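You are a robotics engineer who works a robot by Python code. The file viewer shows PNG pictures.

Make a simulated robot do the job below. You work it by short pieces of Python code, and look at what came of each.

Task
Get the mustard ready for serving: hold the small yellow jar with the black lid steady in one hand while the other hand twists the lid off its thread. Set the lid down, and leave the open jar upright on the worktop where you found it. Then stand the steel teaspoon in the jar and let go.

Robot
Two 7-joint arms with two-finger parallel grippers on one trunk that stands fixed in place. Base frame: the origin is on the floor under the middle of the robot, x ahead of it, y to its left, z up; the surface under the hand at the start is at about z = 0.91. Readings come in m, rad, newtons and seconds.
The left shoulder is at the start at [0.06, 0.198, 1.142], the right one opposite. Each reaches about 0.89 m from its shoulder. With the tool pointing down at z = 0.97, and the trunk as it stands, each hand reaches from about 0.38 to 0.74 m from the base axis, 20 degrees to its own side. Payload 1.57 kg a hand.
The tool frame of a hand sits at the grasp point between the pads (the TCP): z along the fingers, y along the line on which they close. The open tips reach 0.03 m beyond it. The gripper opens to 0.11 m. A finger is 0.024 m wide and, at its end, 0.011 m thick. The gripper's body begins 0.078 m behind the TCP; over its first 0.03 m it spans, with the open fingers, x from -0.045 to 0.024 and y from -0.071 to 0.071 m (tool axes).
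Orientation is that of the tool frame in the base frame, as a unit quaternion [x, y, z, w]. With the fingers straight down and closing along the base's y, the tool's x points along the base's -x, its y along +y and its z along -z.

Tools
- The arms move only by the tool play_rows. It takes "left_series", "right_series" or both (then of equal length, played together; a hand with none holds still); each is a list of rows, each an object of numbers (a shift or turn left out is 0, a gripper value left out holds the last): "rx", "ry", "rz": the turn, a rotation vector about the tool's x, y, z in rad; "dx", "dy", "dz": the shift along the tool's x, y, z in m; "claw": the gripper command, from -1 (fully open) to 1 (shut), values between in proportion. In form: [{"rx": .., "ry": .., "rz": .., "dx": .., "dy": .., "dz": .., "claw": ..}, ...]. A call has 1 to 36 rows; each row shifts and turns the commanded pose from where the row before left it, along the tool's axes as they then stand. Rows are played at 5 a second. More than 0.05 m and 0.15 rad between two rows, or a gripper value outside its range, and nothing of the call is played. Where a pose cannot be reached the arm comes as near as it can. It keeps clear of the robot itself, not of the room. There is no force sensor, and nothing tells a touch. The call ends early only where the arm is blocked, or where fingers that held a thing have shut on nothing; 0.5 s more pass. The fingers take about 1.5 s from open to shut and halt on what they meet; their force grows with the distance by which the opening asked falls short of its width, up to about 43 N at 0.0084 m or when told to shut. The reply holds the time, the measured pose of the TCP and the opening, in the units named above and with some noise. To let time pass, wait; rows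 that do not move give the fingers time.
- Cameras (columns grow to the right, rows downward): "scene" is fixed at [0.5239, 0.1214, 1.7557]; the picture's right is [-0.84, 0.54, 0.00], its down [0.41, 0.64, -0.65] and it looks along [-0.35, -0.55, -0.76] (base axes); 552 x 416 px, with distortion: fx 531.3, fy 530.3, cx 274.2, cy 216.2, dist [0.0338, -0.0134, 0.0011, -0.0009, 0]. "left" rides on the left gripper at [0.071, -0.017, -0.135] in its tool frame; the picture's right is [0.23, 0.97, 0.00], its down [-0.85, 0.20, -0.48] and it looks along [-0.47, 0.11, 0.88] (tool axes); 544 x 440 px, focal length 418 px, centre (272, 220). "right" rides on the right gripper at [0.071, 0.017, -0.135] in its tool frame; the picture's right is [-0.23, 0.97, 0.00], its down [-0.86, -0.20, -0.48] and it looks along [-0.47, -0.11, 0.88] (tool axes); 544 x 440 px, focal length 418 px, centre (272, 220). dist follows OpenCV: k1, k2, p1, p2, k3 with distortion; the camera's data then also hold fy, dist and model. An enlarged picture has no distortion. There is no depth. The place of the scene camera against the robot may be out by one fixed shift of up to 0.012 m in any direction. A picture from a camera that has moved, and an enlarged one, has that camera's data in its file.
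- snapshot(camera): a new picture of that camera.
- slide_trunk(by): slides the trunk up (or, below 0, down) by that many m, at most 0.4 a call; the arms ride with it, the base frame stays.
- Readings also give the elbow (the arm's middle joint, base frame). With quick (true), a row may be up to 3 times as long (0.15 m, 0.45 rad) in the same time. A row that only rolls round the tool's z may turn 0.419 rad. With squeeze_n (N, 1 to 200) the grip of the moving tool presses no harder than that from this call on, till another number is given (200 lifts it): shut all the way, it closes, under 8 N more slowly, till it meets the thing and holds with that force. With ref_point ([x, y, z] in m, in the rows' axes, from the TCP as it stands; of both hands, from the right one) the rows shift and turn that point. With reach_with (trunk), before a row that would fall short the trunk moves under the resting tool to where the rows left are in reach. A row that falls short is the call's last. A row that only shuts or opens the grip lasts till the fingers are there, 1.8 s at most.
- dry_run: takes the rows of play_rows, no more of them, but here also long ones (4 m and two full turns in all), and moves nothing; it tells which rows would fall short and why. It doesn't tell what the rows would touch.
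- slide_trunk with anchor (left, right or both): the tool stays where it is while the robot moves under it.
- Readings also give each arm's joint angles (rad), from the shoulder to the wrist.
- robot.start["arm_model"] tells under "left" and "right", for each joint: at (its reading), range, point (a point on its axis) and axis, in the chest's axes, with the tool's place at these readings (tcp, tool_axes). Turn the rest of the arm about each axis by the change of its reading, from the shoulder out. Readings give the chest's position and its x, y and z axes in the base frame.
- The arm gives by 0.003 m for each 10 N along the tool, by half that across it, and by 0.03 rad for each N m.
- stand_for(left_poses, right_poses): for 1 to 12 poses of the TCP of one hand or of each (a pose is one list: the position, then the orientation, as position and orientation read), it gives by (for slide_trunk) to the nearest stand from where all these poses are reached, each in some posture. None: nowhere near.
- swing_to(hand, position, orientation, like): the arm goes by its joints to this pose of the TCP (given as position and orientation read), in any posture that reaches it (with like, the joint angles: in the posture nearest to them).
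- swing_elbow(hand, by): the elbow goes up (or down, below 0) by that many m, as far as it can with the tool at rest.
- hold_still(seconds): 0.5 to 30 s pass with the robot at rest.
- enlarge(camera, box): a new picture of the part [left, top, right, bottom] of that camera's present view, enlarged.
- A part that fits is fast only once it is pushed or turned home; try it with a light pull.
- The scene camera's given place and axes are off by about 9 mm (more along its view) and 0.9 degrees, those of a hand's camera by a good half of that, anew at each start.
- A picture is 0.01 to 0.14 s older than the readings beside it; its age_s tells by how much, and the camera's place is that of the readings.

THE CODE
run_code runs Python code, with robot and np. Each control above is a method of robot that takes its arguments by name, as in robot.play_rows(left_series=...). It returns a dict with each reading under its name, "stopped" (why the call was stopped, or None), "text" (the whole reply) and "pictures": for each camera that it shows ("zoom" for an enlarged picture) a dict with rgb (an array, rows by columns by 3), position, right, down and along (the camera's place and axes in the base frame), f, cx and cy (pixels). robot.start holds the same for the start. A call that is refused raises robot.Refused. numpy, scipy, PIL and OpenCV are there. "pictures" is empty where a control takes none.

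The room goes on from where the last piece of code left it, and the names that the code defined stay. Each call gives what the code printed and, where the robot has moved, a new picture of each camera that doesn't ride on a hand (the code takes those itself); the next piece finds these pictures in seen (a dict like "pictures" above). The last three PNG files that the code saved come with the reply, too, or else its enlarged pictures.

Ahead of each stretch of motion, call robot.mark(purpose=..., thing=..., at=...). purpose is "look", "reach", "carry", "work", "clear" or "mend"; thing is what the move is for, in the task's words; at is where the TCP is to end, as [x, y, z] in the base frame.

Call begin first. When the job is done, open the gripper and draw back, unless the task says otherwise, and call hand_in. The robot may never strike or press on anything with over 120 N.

Request:
begin()

```text
The code runs in /workdir/runs/start0.
t: 0.0
left_position: [0.3188, -0.0309, 1.1857]
left_orientation: [0.0, 1.0, 0.0, 0.0]
left_grip_width: 0.1099
left_joint angles: [-1.215, 0.169, -0.367, 1.838, -0.173, 1.41, 0.894]
left_elbow: [0.101, 0.2297, 1.445]
right_position: [0.3018, -0.4692, 1.1852]
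right_orientation: [0.0, 1.0, 0.001, -0.001]
right_grip_width: 0.11
right_joint angles: [1.365, -0.34, 0.583, 1.777, -0.061, 1.401, -0.784]
right_elbow: [0.0635, -0.2299, 1.4518]
trunk travel left (down, up): [-0.59, 0.0]
chest position: [0.0013, -0.001, 1.1407]
chest axes: [[1.0, 0.0, -0.0007], [0.0, 1.0, 0.0008], [0.0007, -0.0008, 1.0]]
at 0 s; pictures: scene
```

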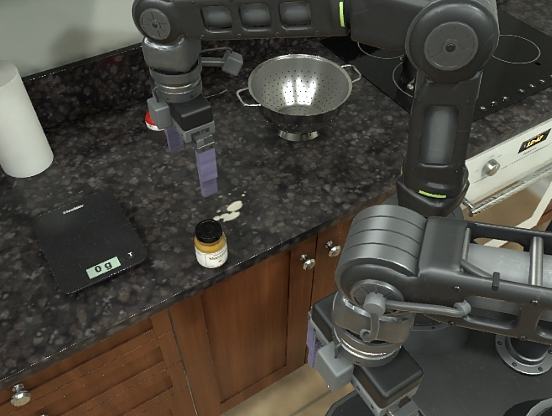

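```python
import json, cv2
from PIL import Image
print(robot.start.keys())
print(robot.start['text'])
print(json.dumps(robot.start['arm_model'], default=lambda x: np.array(x).tolist()))
def save(p, name, s=2):
    im = Image.fromarray(np.array(p['rgb']).astype(np.uint8))
    if s!=1: im = im.resize((int(im.width*s), int(im.height*s)), Image.LANCZOS)
    im.save(name)
P0={}
for c in ['scene','left','right']:
    r = robot.snapshot(camera=c)
    p = r['pictures'][c]; P0[c]=p
    print(c, {k:v for k,v in p.items() if k!='rgb'})
    save(p, c+'0.png')
```

```text
dict_keys(['stopped', 'text', 't', 'left_position', 'left_orientation', 'left_grip_width', 'left_joint angles', 'left_elbow', 'right_position', 'right_orientation', 'right_grip_width', 'right_joint angles', 'right_elbow', 'trunk travel left (down, up)', 'chest position', 'chest axes', 'pictures', 'arm_model'])
t: 0.0
left_position: [0.3188, -0.0309, 1.1857]
left_orientation: [0.0, 1.0, 0.0, 0.0]
left_grip_width: 0.1099
left_joint angles: [-1.215, 0.169, -0.367, 1.838, -0.173, 1.41, 0.894]
left_elbow: [0.101, 0.2297, 1.445]
right_position: [0.3018, -0.4692, 1.1852]
right_orientation: [0.0, 1.0, 0.001, -0.001]
right_grip_width: 0.11
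right_joint angles: [1.365, -0.34, 0.583, 1.777, -0.061, 1.401, -0.784]
right_elbow: [0.0635, -0.2299, 1.4518]
trunk travel left (down, up): [-0.59, 0.0]
chest position: [0.0013, -0.001, 1.1407]
chest axes: [[1.0, 0.0, -0.0007], [0.0, 1.0, 0.0008], [0.0007, -0.0008, 1.0]]
{"left": {"at": [-1.21423, 0.16965, -0.36722, 1.83748, -0.17244, 1.40988, 0.89448], "range": [[-2.25147, 2.25147], [-1.46608, 2.05949], [-2.56563, 2.56563], [0.03491, 2.56563], [-2.86234, 2.86234], [-1.41372, 1.41372], [-3.00197, 3.00197]], "point": [[0.0593, 0.1443, -0.1504], [0.0592, 0.1994, 0.0001], [0.0646, 0.2169, 0.0907], [0.1009, 0.231, 0.3058], [0.1755, 0.148, 0.3241], [0.3165, -0.0273, 0.2885], [0.3167, -0.0275, 0.2185]], "axis": [[-0.0006, 0.3437, 0.9391], [0.9372, 0.3278, -0.1193], [-0.0583, -0.1901, -0.98], [0.7512, 0.6382, -0.1685], [-0.6189, 0.7698, 0.1564], [0.7795, 0.6265, 0.0009], [-0.0031, 0.0024, 1.0]], "slides": [false, false, false, false, false, false, false], "tcp": [0.3173, -0.0279, 0.0455], "tool_axes": [[-1.0, -0.0006, -0.0031], [-0.0006, 1.0, -0.0024], [0.0031, -0.0024, -1.0]]}, "right": {"at": [1.36432, -0.34051, 0.58242, 1.77692, -0.06144, 1.4022, -0.78278], "range": [[-2.25147, 2.25147], [-1.46608, 2.05949], [-2.56563, 2.56563], [0.03491, 2.56563], [-2.86234, 2.86234], [-1.41372, 1.41372], [-3.00197, 3.00197]], "point": [[0.0593, -0.1426, -0.1502], [0.0592, -0.1975, 0.0004], [0.0528, -0.1989, 0.0926], [0.0632, -0.2279, 0.309], [0.1408, -0.3083, 0.3266], [0.3001, -0.4666, 0.2884], [0.3001, -0.4667, 0.2184]], "axis": [[0.0006, 0.3421, -0.9397], [0.9787, 0.1926, 0.0708], [-0.0691, -0.0153, 0.9975], [0.7111, 0.7005, 0.0601], [0.699, -0.6952, -0.1674], [0.7051, 0.7091, -0.0005], [-0.0001, -0.0007, -1.0]], "slides": [false, false, false, false, false, false, false], "tcp": [0.3001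, -0.4668, 0.0454], "tool_axes": [[-1.0, -0.0002, 0.0001], [-0.0002, 1.0, -0.0007], [-0.0001, -0.0007, -1.0]]}}
scene {'position': array([0.5239, 0.1214, 1.7557]), 'right': array([-0.8438,  0.5366,  0.    ]), 'down': array([ 0.4062,  0.6387, -0.6535]), 'along': array([-0.3507, -0.5514, -0.757 ]), 'f': 531.3, 'cx': 274.2, 'cy': 216.2, 'fy': 530.3, 'dist': array([ 0.0338, -0.0134,  0.0011, -0.0009,  0.    ]), 'model': 'radial', 'age_s': 0.026}
left {'position': array([ 0.2488, -0.0477,  1.3211]), 'right': array([-2.276e-01,  9.738e-01, -9.000e-04]), 'down': array([0.8546, 0.2002, 0.479 ]), 'along': array([ 0.4666,  0.1083, -0.8778]), 'f': 418.2, 'cx': 272.0, 'cy': 220.0, 'age_s': 0.03}
right {'position': array([ 0.2297, -0.4517,  1.3218]), 'right': array([2.261e-01, 9.741e-01, 6.000e-04]), 'down': array([ 0.8564, -0.1991,  0.4766]), 'along': array([ 0.4643, -0.1071, -0.8792]), 'f': 418.2, 'cx': 272.0, 'cy': 220.0, 'age_s': 0.028}
at 0 s; pictures: scene0.png, left0.png, right0.png
```

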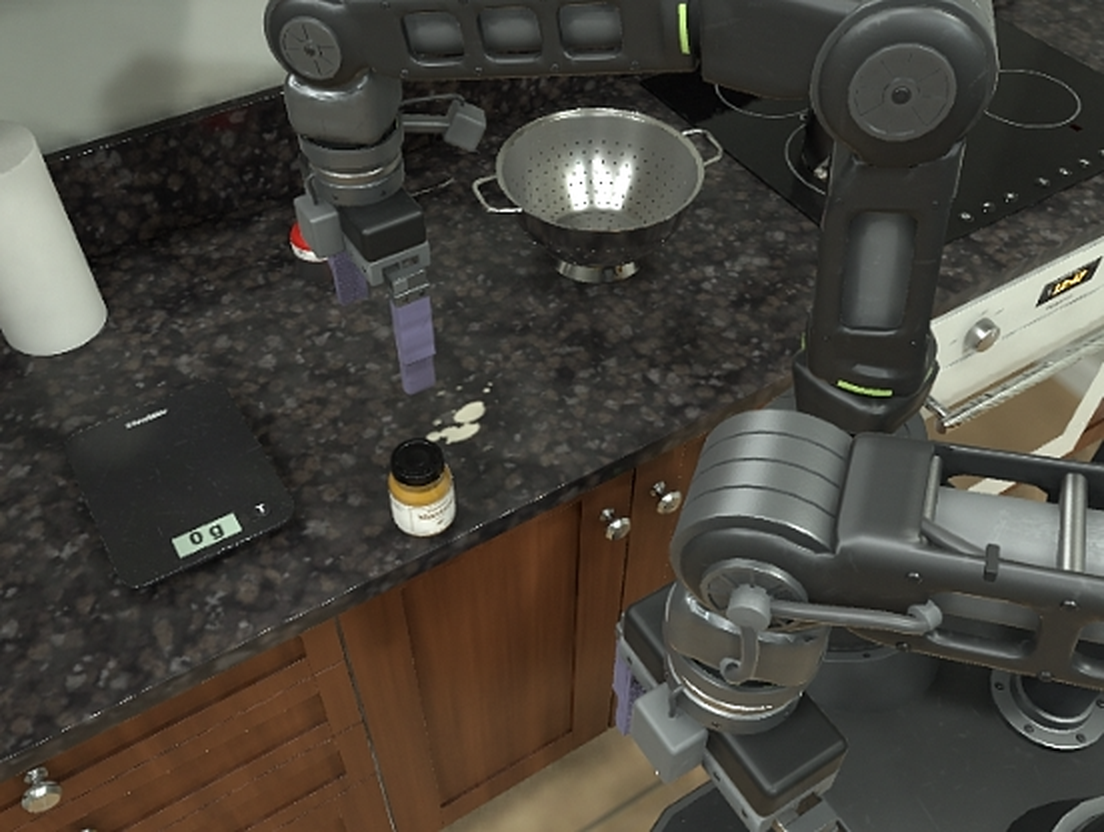

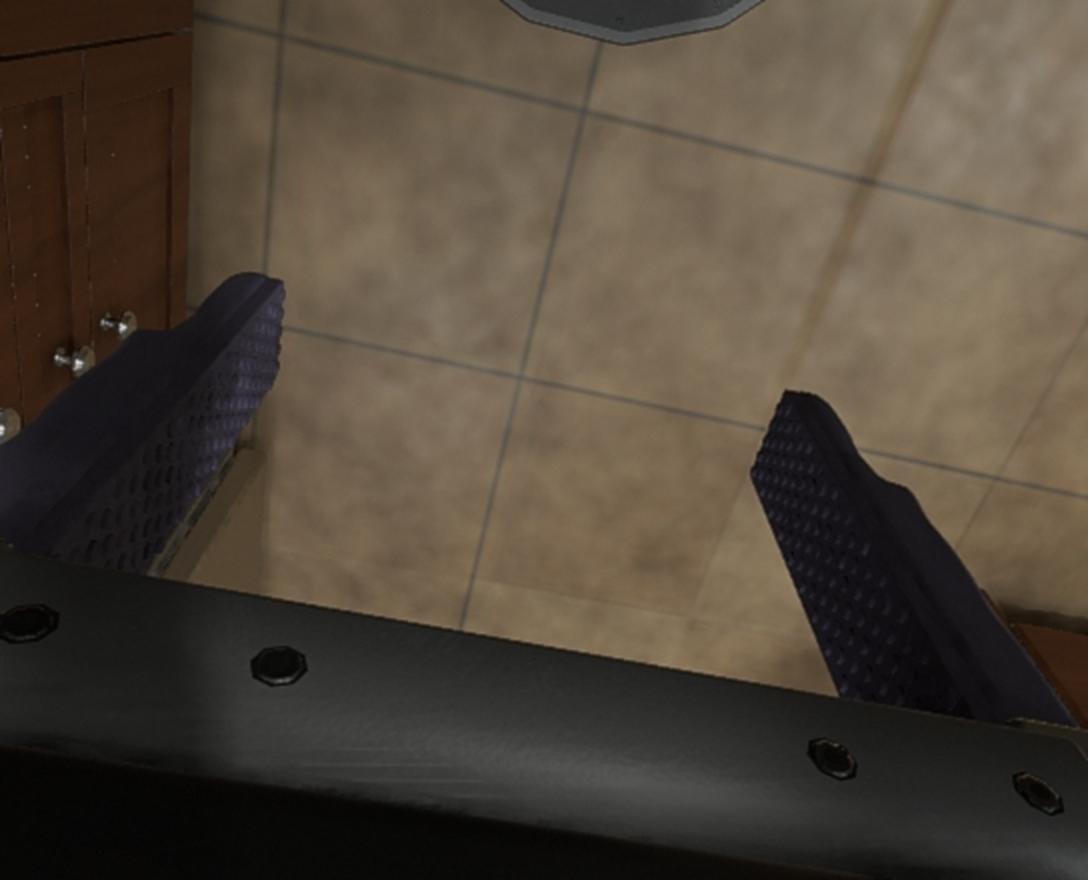

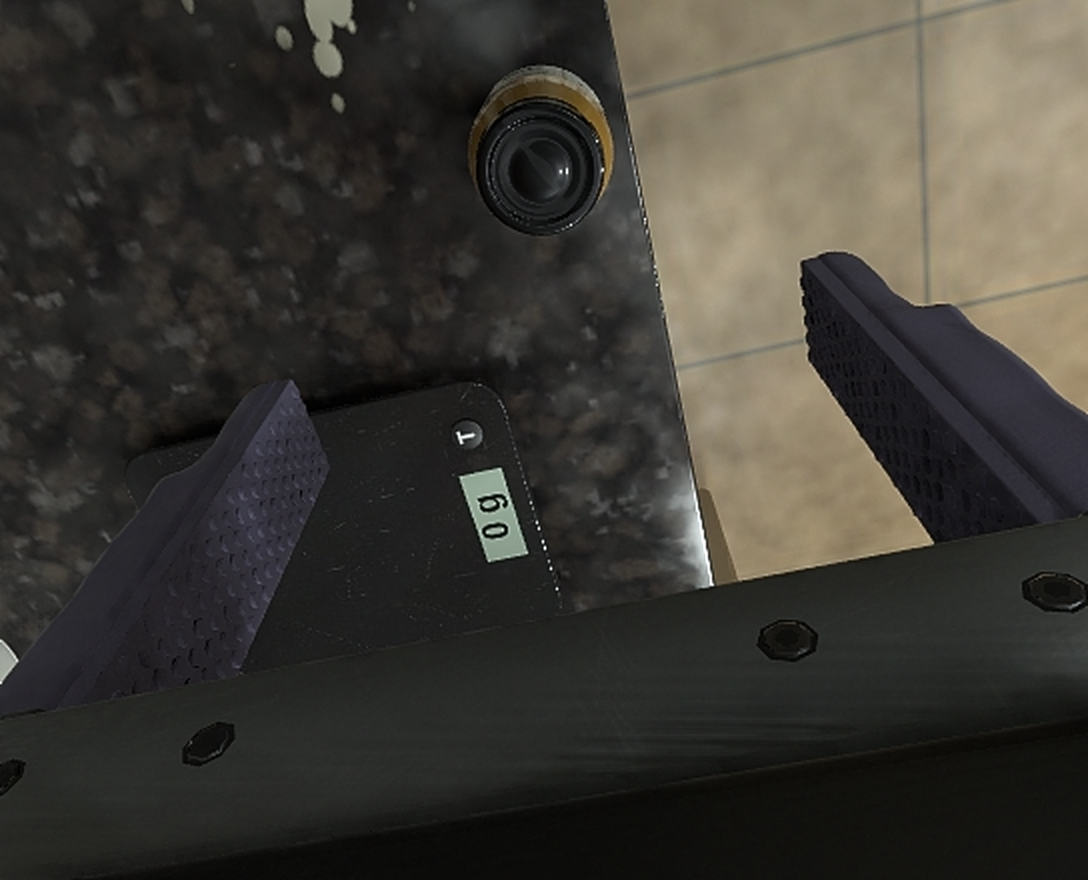

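```python
Z={}
def zoom(cam, box, name=None):
    r = robot.enlarge(camera=cam, box=box)
    p = r['pictures']['zoom']
    if name: save(p,name+'.png',s=1.5); Z[name]=p
    print(name, p['rgb'].shape, {k:v for k,v in p.items() if k!='rgb'})
    return p
zoom('scene',[130,60,250,150],'sp')
zoom('scene',[170,210,256,275],'jar')
zoom('right',[210,20,340,125],'rjar')
```

```text
sp (417, 552, 3) {'position': array([0.5239, 0.1214, 1.7557]), 'right': array([-0.8438,  0.5366,  0.    ]), 'down': array([ 0.4062,  0.6387, -0.6535]), 'along': array([-0.3507, -0.5514, -0.757 ]), 'f': 2450.9, 'cx': 663.0, 'cy': 721.4, 'age_s': 0.026}
jar (417, 552, 3) {'position': array([0.5239, 0.1214, 1.7557]), 'right': array([-0.8438,  0.5366,  0.    ]), 'down': array([ 0.4062,  0.6387, -0.6535]), 'along': array([-0.3507, -0.5514, -0.757 ]), 'f': 3407.2, 'cx': 667.7, 'cy': 39.6, 'age_s': 0.026}
rjar (440, 544, 3) {'position': array([ 0.2297, -0.4517,  1.3218]), 'right': array([2.261e-01, 9.741e-01, 6.000e-04]), 'down': array([ 0.8564, -0.1991,  0.4766]), 'along': array([ 0.4643, -0.1071, -0.8792]), 'f': 1750.1, 'cx': 259.4, 'cy': 837.2, 'age_s': 0.028}
at 0 s; pictures: sp.png, jar.png, rjar.png
```

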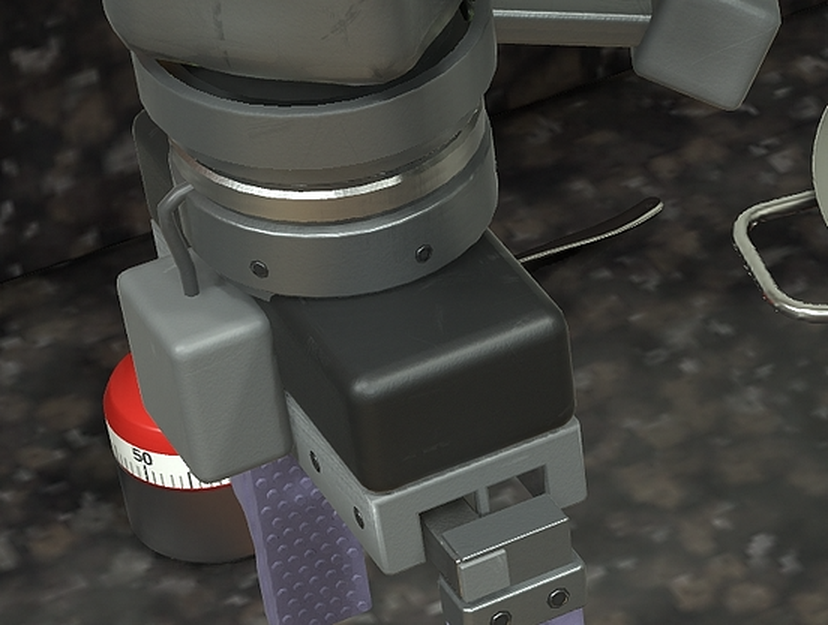

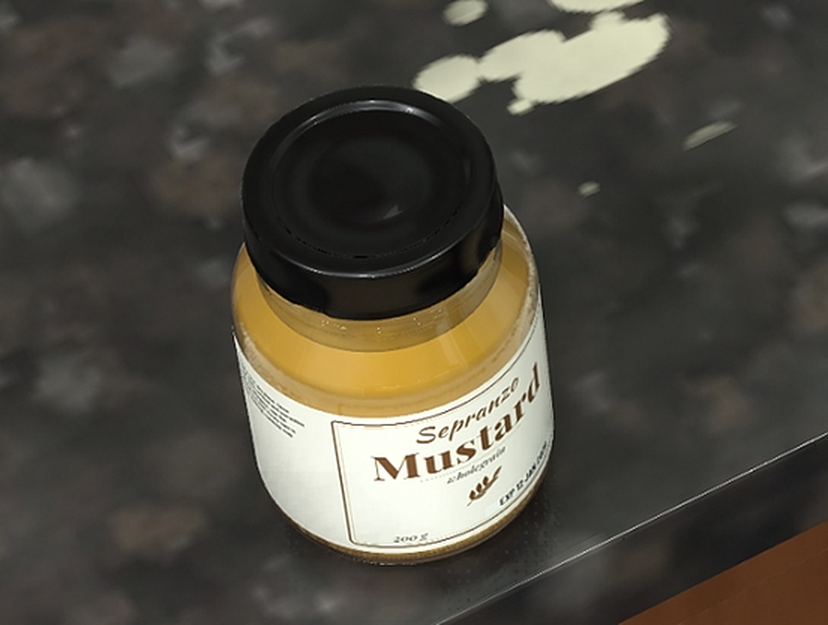

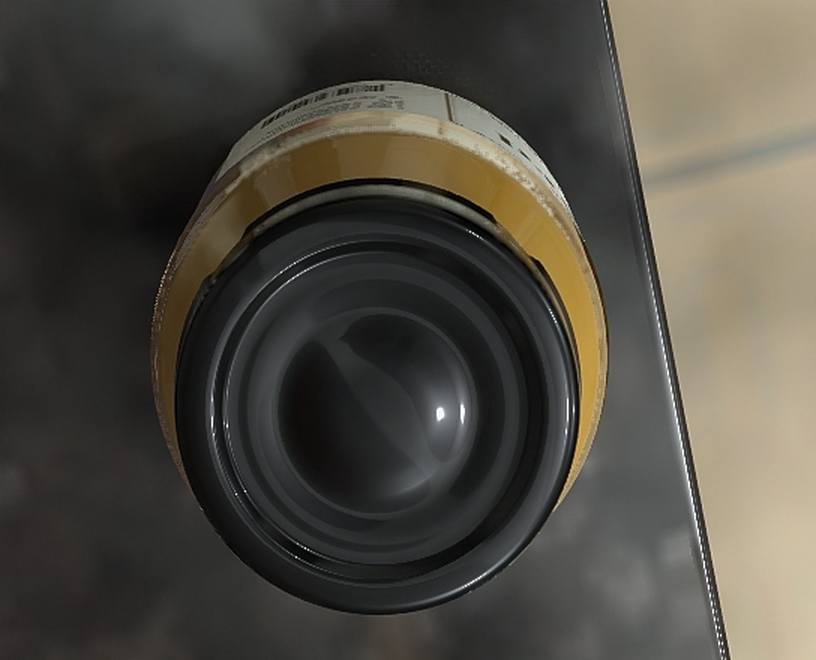

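```python
from scipy.spatial.transform import Rotation as Rot
from scipy.optimize import least_squares
np.set_printoptions(precision=4, suppress=True)
def Kof(p): return np.array([[p['f'],0,p['cx']],[0,p.get('fy',p['f']),p['cy']],[0,0,1.]])
def Rof(p): return np.array([p['right'],p['down'],p['along']],float)
def ray(p,u,v):
    d = np.array(p.get('dist',np.zeros(5)),float)
    xy = cv2.undistortPoints(np.array([[[u,v]]],float),Kof(p),d)[0,0]
    w = Rof(p).T@np.array([xy[0],xy[1],1]); return np.array(p['position'],float), w/np.linalg.norm(w)
def onz(p,u,v,z):
    o,d = ray(p,u,v); return o+d*(z-o[2])/d[2]
def proj(p,X):
    X=np.atleast_2d(np.array(X,float)); c=(X-p['position'])@Rof(p).T
    d = np.array(p.get('dist',np.zeros(5)),float)
    return cv2.projectPoints(c,np.zeros(3),np.zeros(3),Kof(p),d)[0][:,0]
def tri(*rays):
    A=np.zeros((3,3));b=np.zeros(3)
    for o,d in rays:
        M=np.eye(3)-np.outer(d,d);A+=M;b+=M@o
    X=np.linalg.solve(A,b)
    return X,[np.linalg.norm(np.cross(X-o,d)) for o,d in rays]
print('lid',tri(ray(Z['jar'],369/1.5,180/1.5),ray(Z['rjar'],378/1.5,414/1.5)))
S=P0['scene'];Rr=P0['right']
print('T btn',tri(ray(S,261/2,510/2),ray(Rr,466/2,435/2)))
print('spot',tri(ray(Z['jar'],447/1.5,79/1.5),ray(Rr,328/2,59/2)))
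print('spot2',tri(ray(Z['jar'],465/1.5,11/1.5),ray(Rr,284/2,38/2)))
print('edge', onz(S,0,378,.91),onz(S,170,298,.91),onz(S,340,216,.91), onz(Rr,607/2,0,.91),onz(Rr,712/2,585/2,.91))
print('edge',onz(Z['jar'],440/1.5,622/1.5,.91),onz(Z['jar'],826/1.5,437/1.5,.91))
print('spoon end',onz(Z['sp'],660/1.5,203/1.5,.92), onz(Z['sp'],520/1.5,258/1.5,.92))
print('timer',onz(Z['sp'],195/1.5,520/1.5,.91))
print('colander',onz(S,298,131,.91), onz(S,238,96,1.0))
print('scale',[onz(S,u/2,v/2,.92) for u,v in [(66,440),(215,378),(293,512),(135,588)]])
print('towel',onz(S,27,160,.91))
print('back',onz(S,60,120,.91),onz(S,140,92,.91))
```

```text
lid (array([ 0.2905, -0.4677,  0.999 ]), [np.float64(0.002053093646597265), np.float64(0.0020530936465973683)])
T btn (array([ 0.4262, -0.5411,  0.9312]), [np.float64(0.003026279352824081), np.float64(0.0030262793528241802)])
spot (array([ 0.2366, -0.5527,  0.9115]), [np.float64(0.001226844272240731), np.float64(0.001226844272240817)])
spot2 (array([ 0.2239, -0.5687,  0.9108]), [np.float64(0.0008900159861141355), np.float64(0.0008900159861142224)])
edge [ 0.7028 -0.4395  0.91  ] [ 0.4023 -0.429   0.91  ] [ 0.015  -0.4208  0.91  ] [ 0.2409 -0.4258  0.91  ] [ 0.57   -0.4238  0.91  ]
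edge [ 0.3063 -0.4296  0.91  ] [ 0.2176 -0.4275  0.91  ]
spoon end [ 0.0077 -0.9261  0.92  ] [ 0.0683 -0.9242  0.92  ]
timer [ 0.2288 -0.8642  0.91  ]
colander [-0.0646 -0.6956  0.91  ] [ 0.0458 -0.7874  1.    ]
scale [array([ 0.5593, -0.7442,  0.92  ]), array([ 0.3994, -0.747 ,  0.92  ]), array([ 0.4014, -0.5342,  0.92  ]), array([ 0.5577, -0.5315,  0.92  ])]
towel [ 0.519  -0.9435  0.91  ]
back [ 0.4099 -1.0452  0.91  ] [ 0.1975 -1.0476  0.91  ]
at 0 s; pictures: none, as the robot has not moved
```

```python
def circ(c,r,z,n=720):
    t=np.linspace(0,2*np.pi,n); return np.c_[c[0]+r*np.cos(t),c[1]+r*np.sin(t),np.full(n,z)]
def dcirc(p,pts,c,r,z,s=1.5):
    q=proj(p,circ(c,r,z))*s
    cont=q.astype(np.float32).reshape(-1,1,2)
    return np.array([cv2.pointPolygonTest(cont,(float(u),float(v)),True) for u,v in pts])
def overlay(p,curves,name,s=2,gamma=0.7):
    im=(255*(np.array(p['rgb'])/255.)**gamma).astype(np.uint8)
    im=cv2.resize(im,None,fx=s,fy=s,interpolation=cv2.INTER_CUBIC)
    for i,X in enumerate(curves):
        q=proj(p,X)*s
        col=[(255,0,0),(0,255,0),(0,128,255),(255,0,255),(0,255,255),(255,255,0)][i%6]
        if len(q)==1: cv2.circle(im,tuple(np.round(q[0]).astype(int)),3,col,1)
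        else: cv2.polylines(im,[np.round(q*16).astype(np.int32)],False,col,1,cv2.LINE_AA,4)
    Image.fromarray(im).save(name)
pj=Z['jar']
top=[(243,190),(255,150),(290,110),(330,92),(375,86),(420,92),(460,112),(488,145)]
lidb=[(250,255),(275,292),(320,315),(370,320),(420,309),(470,278),(500,238)]
bot=[(290,527),(330,552),(380,564),(430,562),(480,545),(520,515)]
lab=[(236,335),(262,378),(300,405),(350,418),(400,415),(450,400),(495,372),(530,325)]
def res(x):
    c=x[:2]
    return np.r_[dcirc(pj,top,c,x[2]-0.0005,x[3]),dcirc(pj,lidb,c,x[2],x[4]),dcirc(pj,bot,c,x[5]-0.001,0.913),dcirc(pj,lab,c,x[5],x[6])]
sol=least_squares(res,[0.29,-0.47,0.025,0.999,0.985,0.03,0.96],diff_step=1e-3,x_scale=0.01)
x=sol.x;print(x,np.abs(sol.fun).max())
cur=[circ(x,x[2],x[3]),circ(x,x[2],x[4]),circ(x,x[5],0.912),circ(x,x[5],x[6])]
overlay(pj,cur,'a.png')
c2=onz(Z['rjar'],378/1.5,414/1.5,x[3]);print(c2)
overlay(Z['rjar'],[circ(c2,x[2],x[3]),circ(c2,x[2],x[4]),circ(c2,x[5],0.912),circ(c2,x[5],x[6])],'b.png')
```

```text
[ 0.2924 -0.4691  0.0246  0.9988  0.9872  0.0302  0.9639] 2.822463962989903
[ 0.2888 -0.4665  0.9988]
at 0 s; pictures: a.png, b.png
```

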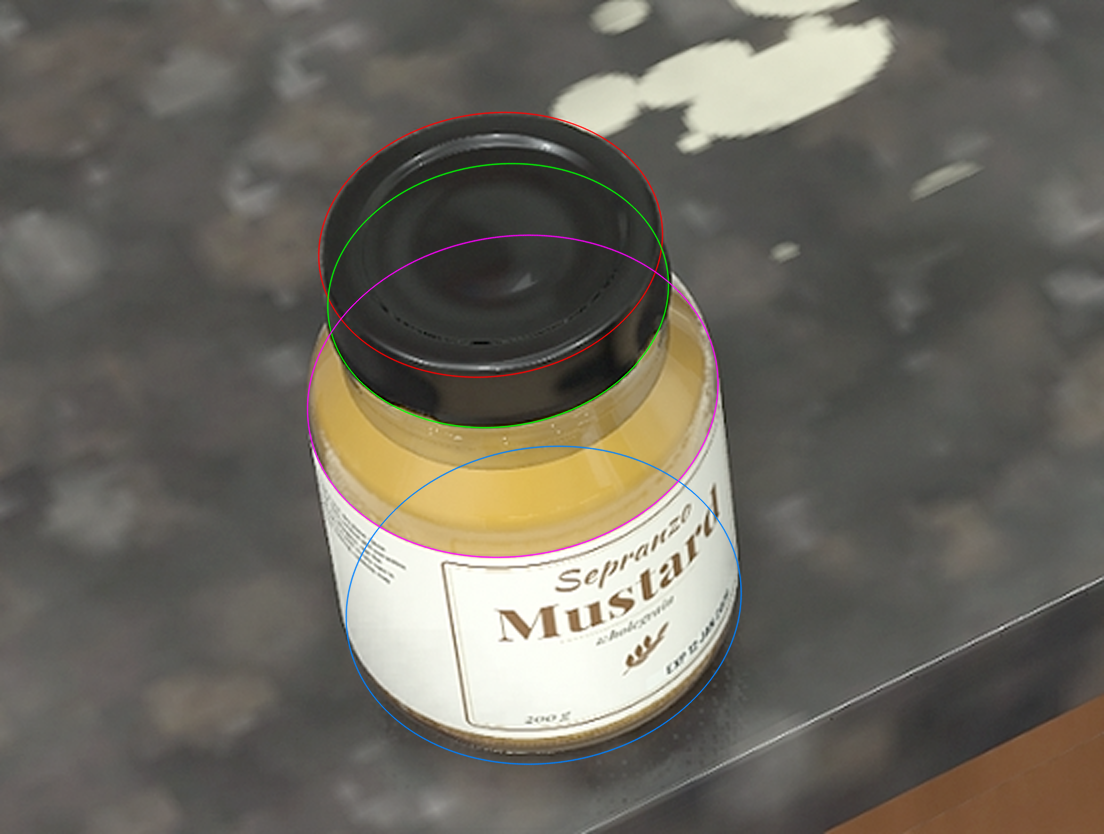

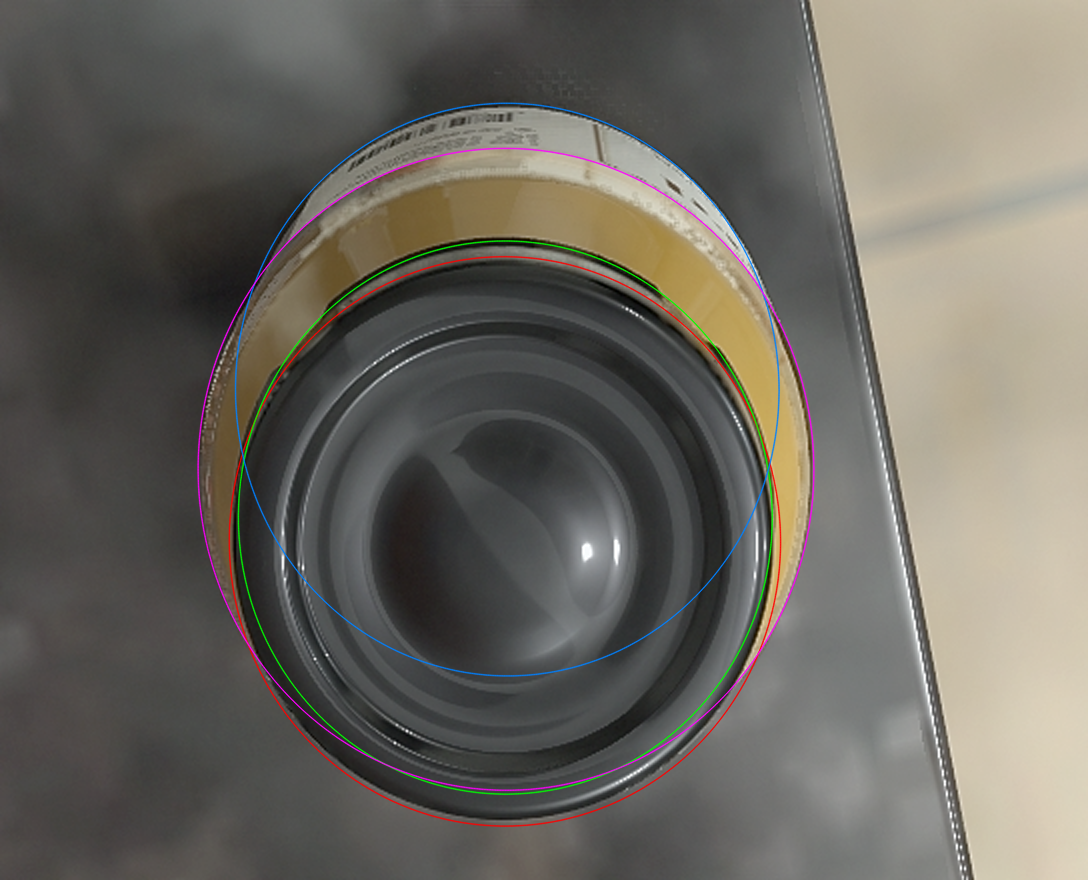

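```python
from scipy.spatial.transform import Slerp
AM=robot.start['arm_model']
CH=np.array(robot.start['chest position']); CA=np.array(robot.start['chest axes'])
def fk(h,q,pts=False):
    m=AM[h]; R=np.eye(3); t=np.zeros(3); P=[]
    for i in range(7):
        a=np.array(m['axis'][i]);a=a/np.linalg.norm(a);p=np.array(m['point'][i])
        P.append(CH+CA.T@(R@p+t))
        Ri=Rot.from_rotvec(a*(q[i]-m['at'][i])).as_matrix(); ti=p-Ri@p
        t=R@ti+t; R=R@Ri
    pos=CH+CA.T@(R@np.array(m['tcp'])+t); Rt=CA.T@R@np.array(m['tool_axes']).T
    return (pos,Rt,np.array(P)) if pts else (pos,Rt)
def ik(h,pos,R,q0,w=0.003):
    lo,hi=np.array(AM[h]['range']).T; q0=np.clip(q0,lo+1e-3,hi-1e-3)
    def f(q):
        p,Rq=fk(h,q); return np.r_[p-pos,0.3*Rot.from_matrix(Rq@R.T).as_rotvec(),w*(q-q0)]
    s=least_squares(f,q0,bounds=(lo,hi)); return s.x,np.linalg.norm(s.fun[:6])
def state():
    return robot.snapshot(camera='scene')
def pose(r,h): return np.array(r[h+'_position'],float),Rot.from_quat(r[h+'_orientation']).as_matrix()
def rows_from(p0,R0,poses,claws=None):
    rows=[];p,R=p0,R0
    for i,(pn,Rn) in enumerate(poses):
        d=R.T@(pn-p); rv=Rot.from_matrix(R.T@Rn).as_rotvec()
        row=dict(dx=d[0],dy=d[1],dz=d[2],rx=rv[0],ry=rv[1],rz=rv[2]); row={k:float(v) for k,v in row.items()}
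        if claws is not None and claws[i] is not None: row['claw']=float(claws[i])
        rows.append(row);p,R=pn,Rn
    return rows
def rowmax(rows): return max(np.linalg.norm([r['dx'],r['dy'],r['dz']]) for r in rows),max(np.linalg.norm([r['rx'],r['ry'],r['rz']]) for r in rows)
def ease(n,a=0.2):
    t=(np.arange(n)+0.5)/n; v=np.minimum(1,np.minimum(t,1-t)/a); return np.cumsum(v)/v.sum()
def Rz(a): return Rot.from_rotvec([0,0,a]).as_matrix()
DOWN=np.diag([-1.,1,-1])
def side(az,tilt,up=1):
    az=np.radians(az);tilt=np.radians(tilt)
    z=np.array([np.cos(az)*np.cos(tilt),np.sin(az)*np.cos(tilt),-np.sin(tilt)])
    x=np.array([0,0,1.])*up; x-=z*(x@z);x/=np.linalg.norm(x); return np.c_[x,np.cross(z,x),z]
def claw(w): return 1-2*w/0.11
st=state(); print(st['text'])
qL=np.array(robot.start['left_joint angles']);qR=np.array(robot.start['right_joint angles'])
pL,RL=pose(robot.start,'left');pR,RR=pose(robot.start,'right')
J=np.array([0.2897,-0.4672])
for az in [-90,-75,-60]:
  for tilt in [5,15]:
    Rg=side(az,tilt); pg=np.r_[J,0.943]; pre=pg-0.11*Rg[:,2]
    sl=Slerp([0,1],Rot.from_matrix([RL,Rg]))
    poses=[(pL+(pre-pL)*s,sl(min(s,1)).as_matrix()) for s in ease(20)]+[(pre+(pg-pre)*s,Rg) for s in ease(4)]
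    q=qL.copy();e=0
    for p,R in poses: q,er=ik('left',p,R,q);e=max(e,er)
    print(az,tilt,q,round(e,4),fk('left',q,True)[2][3])
    print(robot.dry_run(left_series=rows_from(pL,RL,poses))['text'])
```

```text
taken
-90 5 [-0.7909  1.4363  0.2022  1.5361  2.3903  0.8718 -0.0342] 0.0 [ 0.2734 -0.0113  1.2241]
every row is in reach
-90 15 [-0.911   1.326   0.1043  1.5691  2.4244  0.7026  0.1031] 0.0 [ 0.2461 -0.0184  1.2624]
every row is in reach
-75 5 [-0.8445  1.4456  0.2847  1.623   2.8623  0.9776 -0.3722] 0.0001 [ 0.2588 -0.0242  1.2265]
left hand would fall short: row 18, 19 (row 18: the arm would meet the robot's body; short by 0.006 m and 0.035 rad; another posture of the arm reaches the last pose; with reach_with the robot looks for a place from which the rows are in reach)
-75 15 [-0.949   1.3251  0.1555  1.6377  2.8623  0.759  -0.1868] 0.0178 [ 0.2351 -0.0256  1.2656]
left hand would fall short: row 18, 19, 22, 24 (row 18: joint 5 at its end (1 is at the shoulder); short by 0.004 m and 0.017 rad; another posture of the arm reaches the last pose; with reach_with the robot looks for a place from which the rows are in reach)
-60 5 [-0.2889  2.0595  1.0452  1.5966  2.7862  1.0399 -1.4522] 0.0204 [0.3041 0.0447 1.0259]
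left hand would fall short: row 15, 16, 17, 18, 19, 22, 23 (row 15: joint 5 at its end (1 is at the shoulder); short by 0.009 m and 0.052 rad; the last pose is in reach with the trunk moved by -0.05 m; with reach_with the robot looks for a place from which the rows are in reach)
-60 15 [-2.2515  2.0595 -1.2297  1.5711  2.8623  0.4877  1.9526] 0.0587 [-0.0806 -0.0694  1.0733]
left hand would fall short: row 16, 17, 18, 19, 20, 21, 22, 23, 24 (row 16: the arm would meet the robot's body; short by 0.023 m and 0.14 rad; another posture of the arm reaches the last pose; with reach_with the robot looks for a place from which the rows are in reach)
at 0 s; pictures: scene
```

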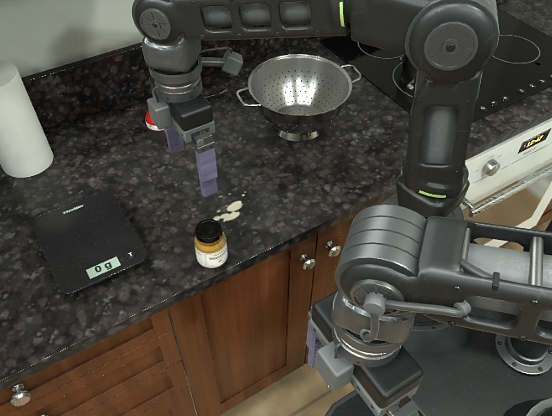

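```python
zoom('right',[90,170,190,250],'rtipA0');zoom('right',[370,110,470,190],'rtipB0')
zoom('left',[80,120,180,200],'ltipA0');zoom('left',[350,180,450,260],'ltipB0')
RgL=side(-90,8); pgL=np.r_[J,0.942]; preL=pgL-0.09*RgL[:,2]
n=30; E=ease(n,0.15)
sl=Slerp([0,1],Rot.from_matrix([RL,RgL]))
def bez(P,s):
    P=[np.array(p,float) for p in P]
    while len(P)>1: P=[a*(1-s)+b*s for a,b in zip(P[:-1],P[1:])]
    return P[0]
Lp=[(bez([pL,pL+(preL-pL)*0.4,preL-0.07*RgL[:,2],preL],s),sl(min(s,1)).as_matrix()) for s in E]
hov=np.r_[J,1.055]; WIND=-3.6
Rp=[(pR+(hov-pR)*s,Rz(WIND*s)@DOWN) for s in E]
rl=rows_from(pL,RL,Lp,[claw(0.11-0.02*s) for s in E]); rr=rows_from(pR,RR,Rp,[claw(0.11-0.04*s) for s in E])
print(rowmax(rl),rowmax(rr))
q=qR.copy()
for p,R in Rp: q,er=ik('right',p,R,q)
print(q,er)
d=robot.dry_run(left_series=rl,right_series=rr)['text'];print(d)
if d.startswith('every row'):
    robot.mark(purpose='reach',thing='small yellow jar with the black lid',at=[float(v) for v in preL])
    r=robot.play_rows(left_series=rl,right_series=rr);print(r['text'],r['pictures'].keys())
    CL=Lp[-1];CR=Rp[-1]
    P1={}
    for c in ['scene','left','right']:
        P1[c]=robot.snapshot(camera=c)['pictures'][c]; save(P1[c],c+'1.png')
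```

```text
rtipA0 (440, 544, 3) {'position': array([ 0.2297, -0.4517,  1.3218]), 'right': array([0.2261, 0.9741, 0.0006]), 'down': array([ 0.8564, -0.1991,  0.4766]), 'along': array([ 0.4643, -0.1071, -0.8792]), 'f': 2275.2, 'cx': 990.1, 'cy': 274.4, 'age_s': 0.028}
rtipB0 (440, 544, 3) {'position': array([ 0.2297, -0.4517,  1.3218]), 'right': array([0.2261, 0.9741, 0.0006]), 'down': array([ 0.8564, -0.1991,  0.4766]), 'along': array([ 0.4643, -0.1071, -0.8792]), 'f': 2275.2, 'cx': -533.1, 'cy': 600.8, 'age_s': 0.028}
ltipA0 (440, 544, 3) {'position': array([ 0.2488, -0.0477,  1.3211]), 'right': array([-0.2276,  0.9738, -0.0009]), 'down': array([0.8546, 0.2002, 0.479 ]), 'along': array([ 0.4666,  0.1083, -0.8778]), 'f': 2275.2, 'cx': 1044.5, 'cy': 546.4, 'age_s': 0.03}
ltipB0 (440, 544, 3) {'position': array([ 0.2488, -0.0477,  1.3211]), 'right': array([-0.2276,  0.9738, -0.0009]), 'down': array([0.8546, 0.2002, 0.479 ]), 'along': array([ 0.4666,  0.1083, -0.8778]), 'f': 2275.2, 'cx': -424.3, 'cy': 220.0, 'age_s': 0.03}
(np.float64(0.019986247671845384), np.float64(0.07887706053755623)) (np.float64(0.005117334878341476), np.float64(0.14086956521739158))
[ 2.2515 -0.7178  1.0716  2.0873  0.5461  1.1296  2.2426] 1.1979510711327644e-06
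every row is in reach
t: 7.4
left_position: [0.2888, -0.3778, 0.9568]
left_orientation: [-0.533, 0.535, -0.464, -0.463]
left_grip_width: 0.0894
left_joint angles: [-0.586, 1.232, 0.255, 1.911, 2.344, 0.892, -0.187]
left_elbow: [0.3087, 0.0564, 1.2718]
right_position: [0.2873, -0.4662, 1.0567]
right_orientation: [0.974, -0.226, 0.0, -0.001]
right_grip_width: 0.0701
right_joint angles: [1.995, -0.49, 0.99, 2.096, 0.257, 1.033, 2.498]
right_elbow: [0.1416, -0.1964, 1.4438]
left joints allow a turn about the tool's z of: [3.316, -4.538]
right joints allow a turn about the tool's z of: [0.698, -5.934]
trunk travel left (down, up): [-0.59, 0.0]
chest position: [0.0007, -0.0024, 1.1419]
chest axes: [[1.0, 0.0, -0.0012], [0.0, 1.0, 0.0014], [0.0012, -0.0014, 1.0]] dict_keys([])
at 7 s; pictures: scene, scene1.png, left1.png, right1.png
```

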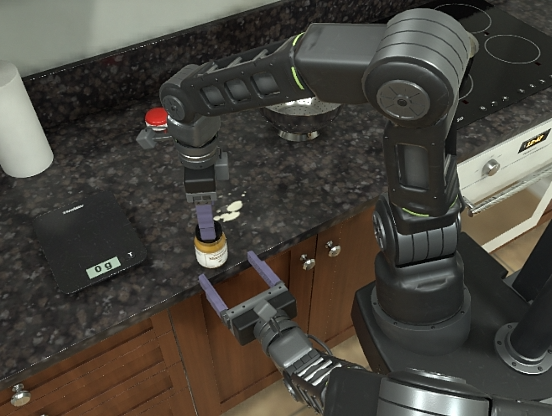

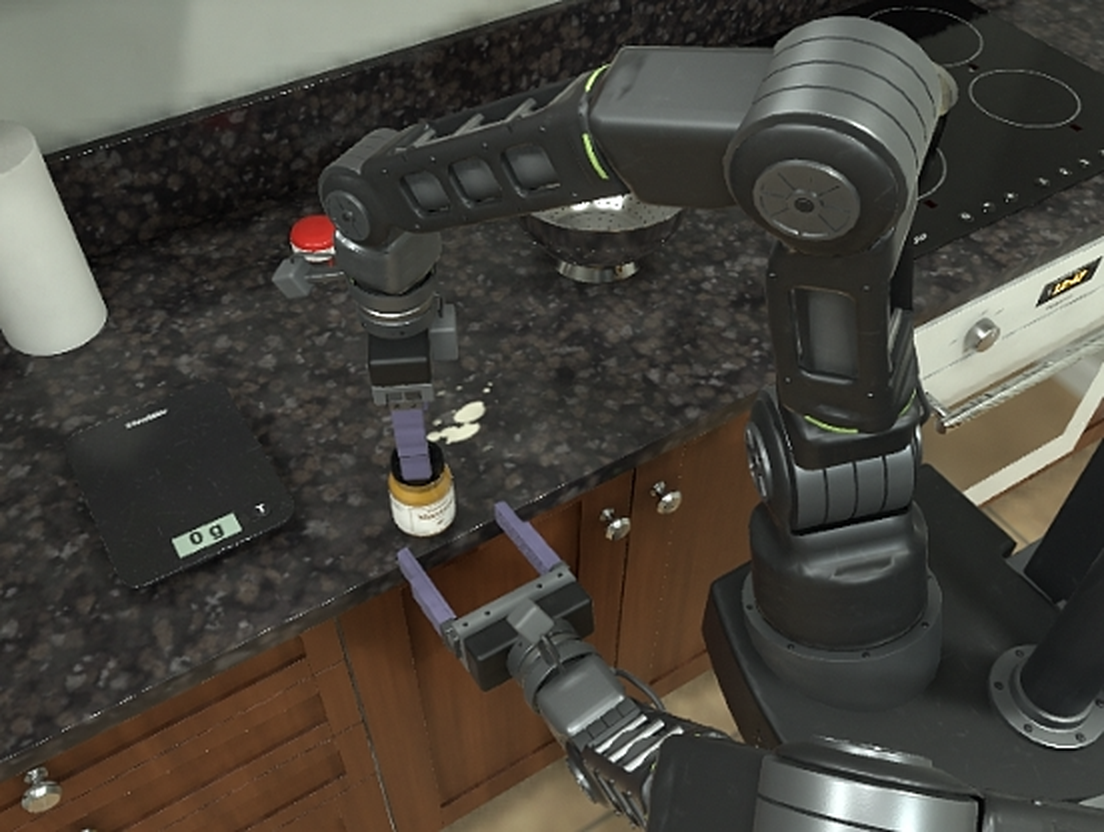

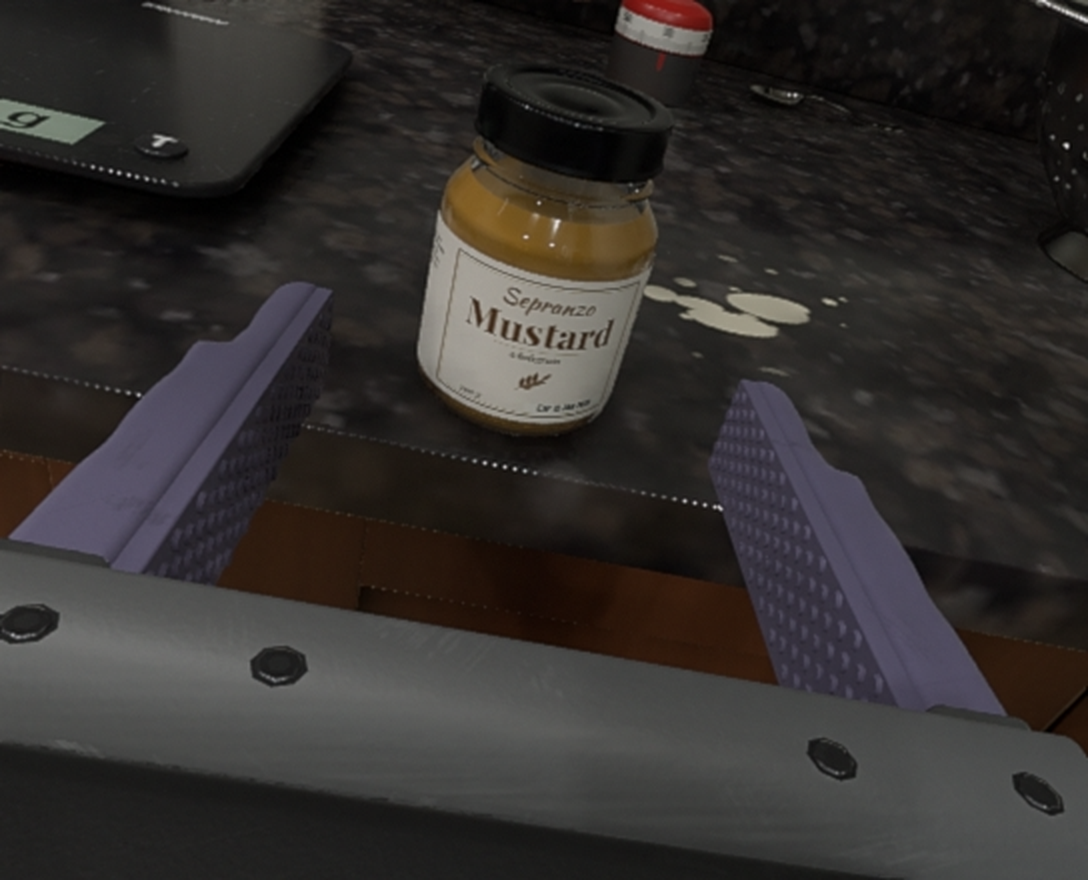

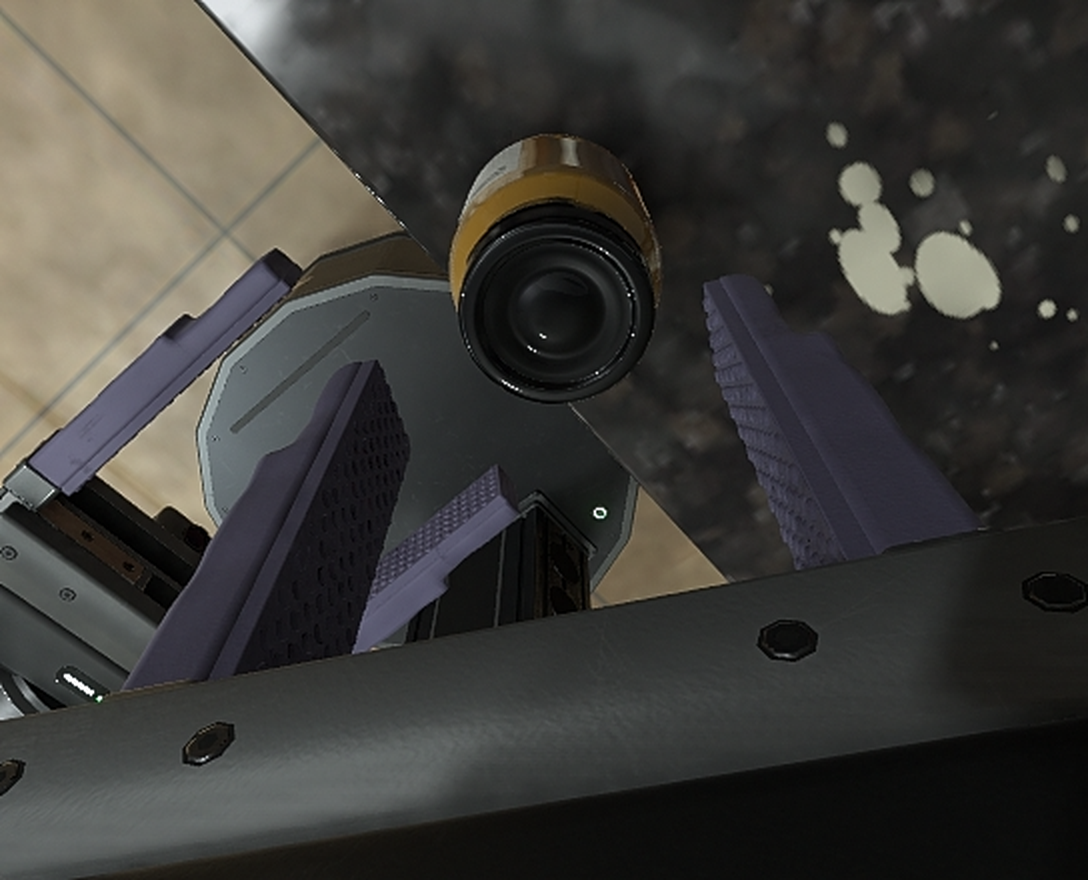

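```python
r1=r
def zoom(cam, box, name, gamma=0.7, show=True):
    p = robot.enlarge(camera=cam, box=box)['pictures']['zoom']; Z[name]=p
    if show: overlay(p,[],name+'.png',2,gamma)
    return p
zoom('left',[365,10,465,90],'lsp1',0.5)
zoom('left',[150,20,400,225],'ljar1')
zoom('right',[190,60,370,206],'rjar1')
for n,c,b in [('rtipA1','right',[140,165,240,245]),('rtipB1','right',[315,120,415,200]),('ltipA1','left',[110,130,210,210]),('ltipB1','left',[330,180,430,260]),('rspots1','right',[400,50,544,180]),('lspots1','left',[310,110,440,200]),('rlf1','right',[90,110,290,280]),('sfing1','scene',[180,180,300,300])]: zoom(c,b,n,show=False)
print(P1['left']['position'],P1['right']['position'])
```

```text
[ 0.306  -0.2534  1.0461] [ 0.3459 -0.5132  1.1909]
at 7 s; pictures: lsp1.png, ljar1.png, rjar1.png
```

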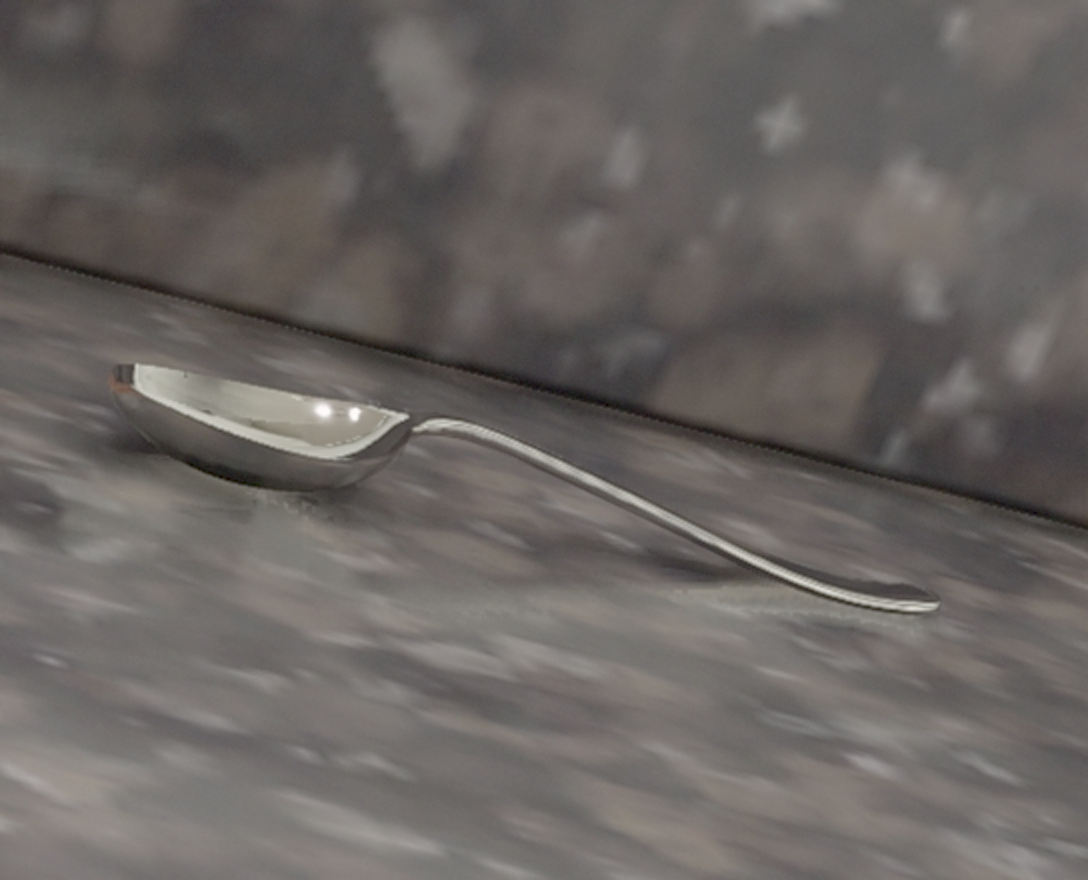

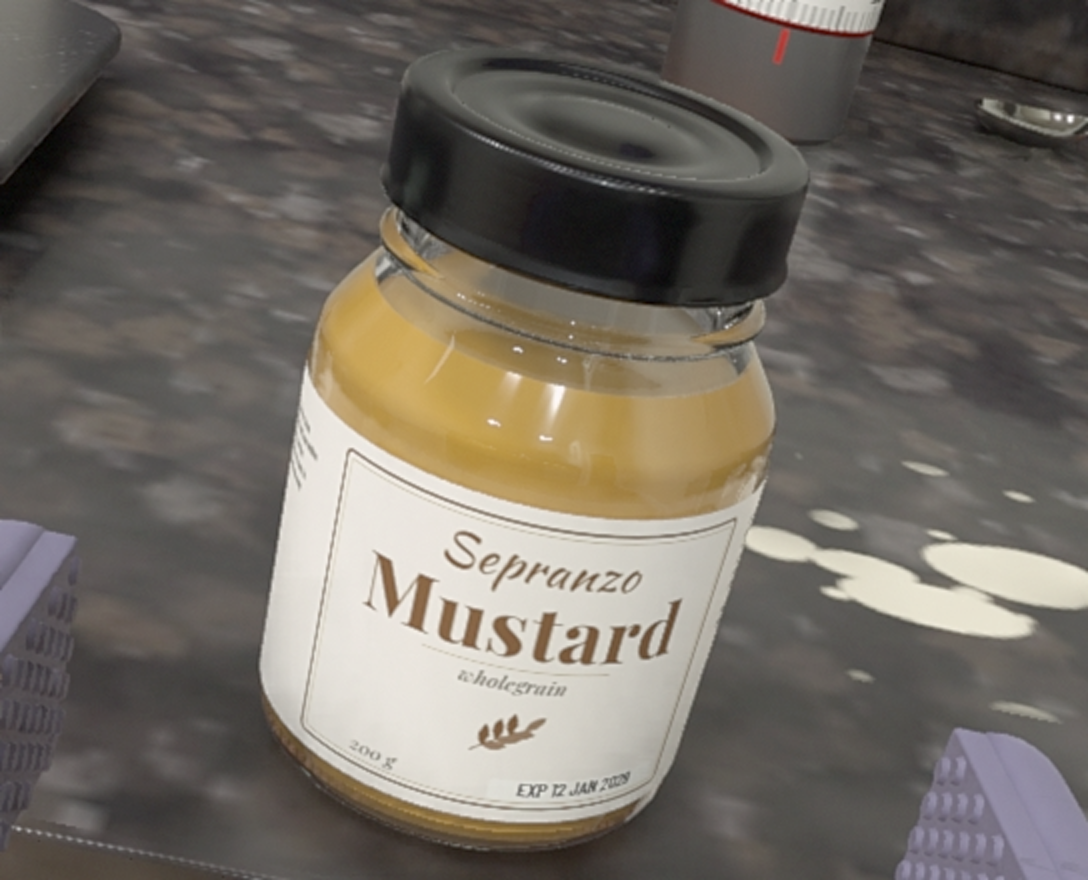

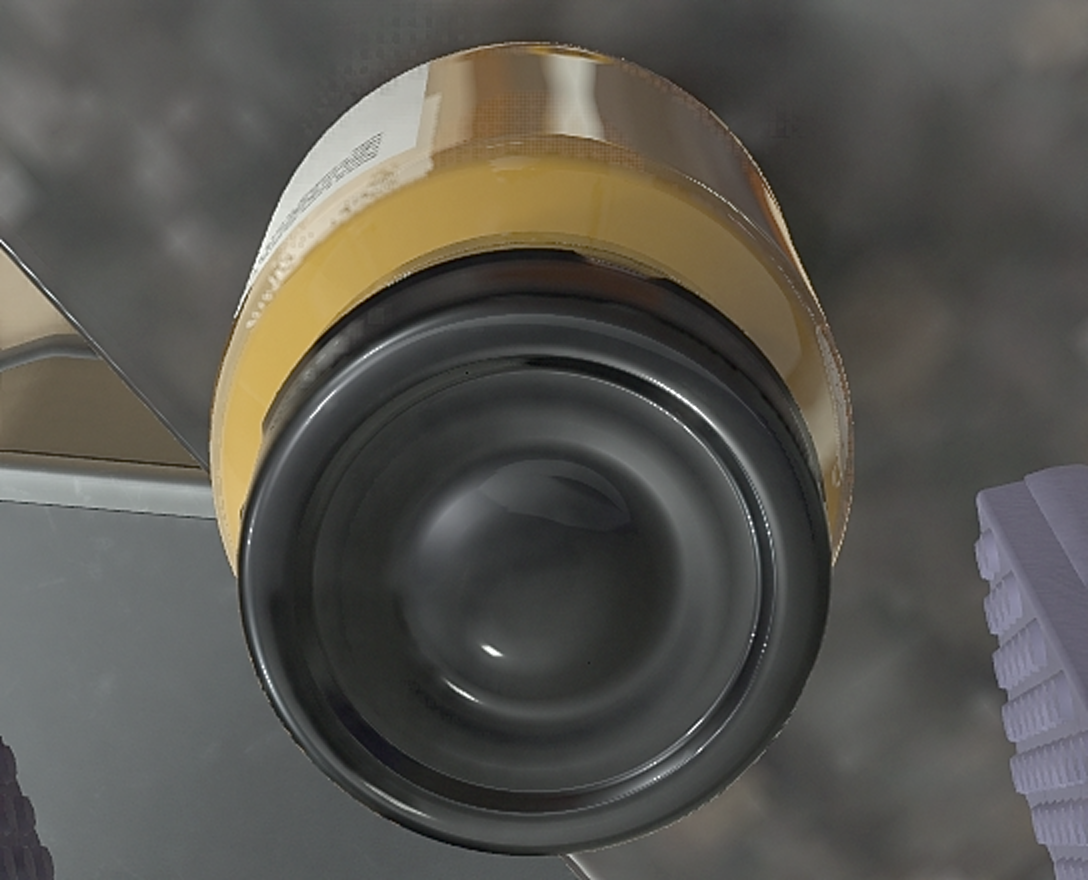

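```python
def tool2w(r,h,X):
    p,R=pose(r,h); return p+np.atleast_2d(X)@R.T
def tiprect(r,h,sg):
    w=r[h+'_grip_width']/2*sg
    return tool2w(r,h,[[.012,w,0],[.012,w,.03],[-.012,w,.03],[-.012,w,0]])
def mosaic(names,out):
    ims=[np.array(Image.open(n)) for n in names]
    Image.fromarray(np.vstack([np.hstack(ims[:2]),np.hstack(ims[2:])])).save(out)
for h,k in [('right','r'),('left','l')]:
    ns=[]
    for i,rr_ in enumerate([robot.start,r1]):
        for a,sg in [('A',-1),('B',1)]:
            n=f'{k}tip{a}{i}'; overlay(Z[n],[tiprect(rr_,h,sg)],'/tmp/'+n+'.png',1,0.6); ns.append('/tmp/'+n+'.png')
    mosaic(ns,k+'tips.png')
```

```text
at 7 s; pictures: ltipA1.png, ltipB1.png, ltips.png
```

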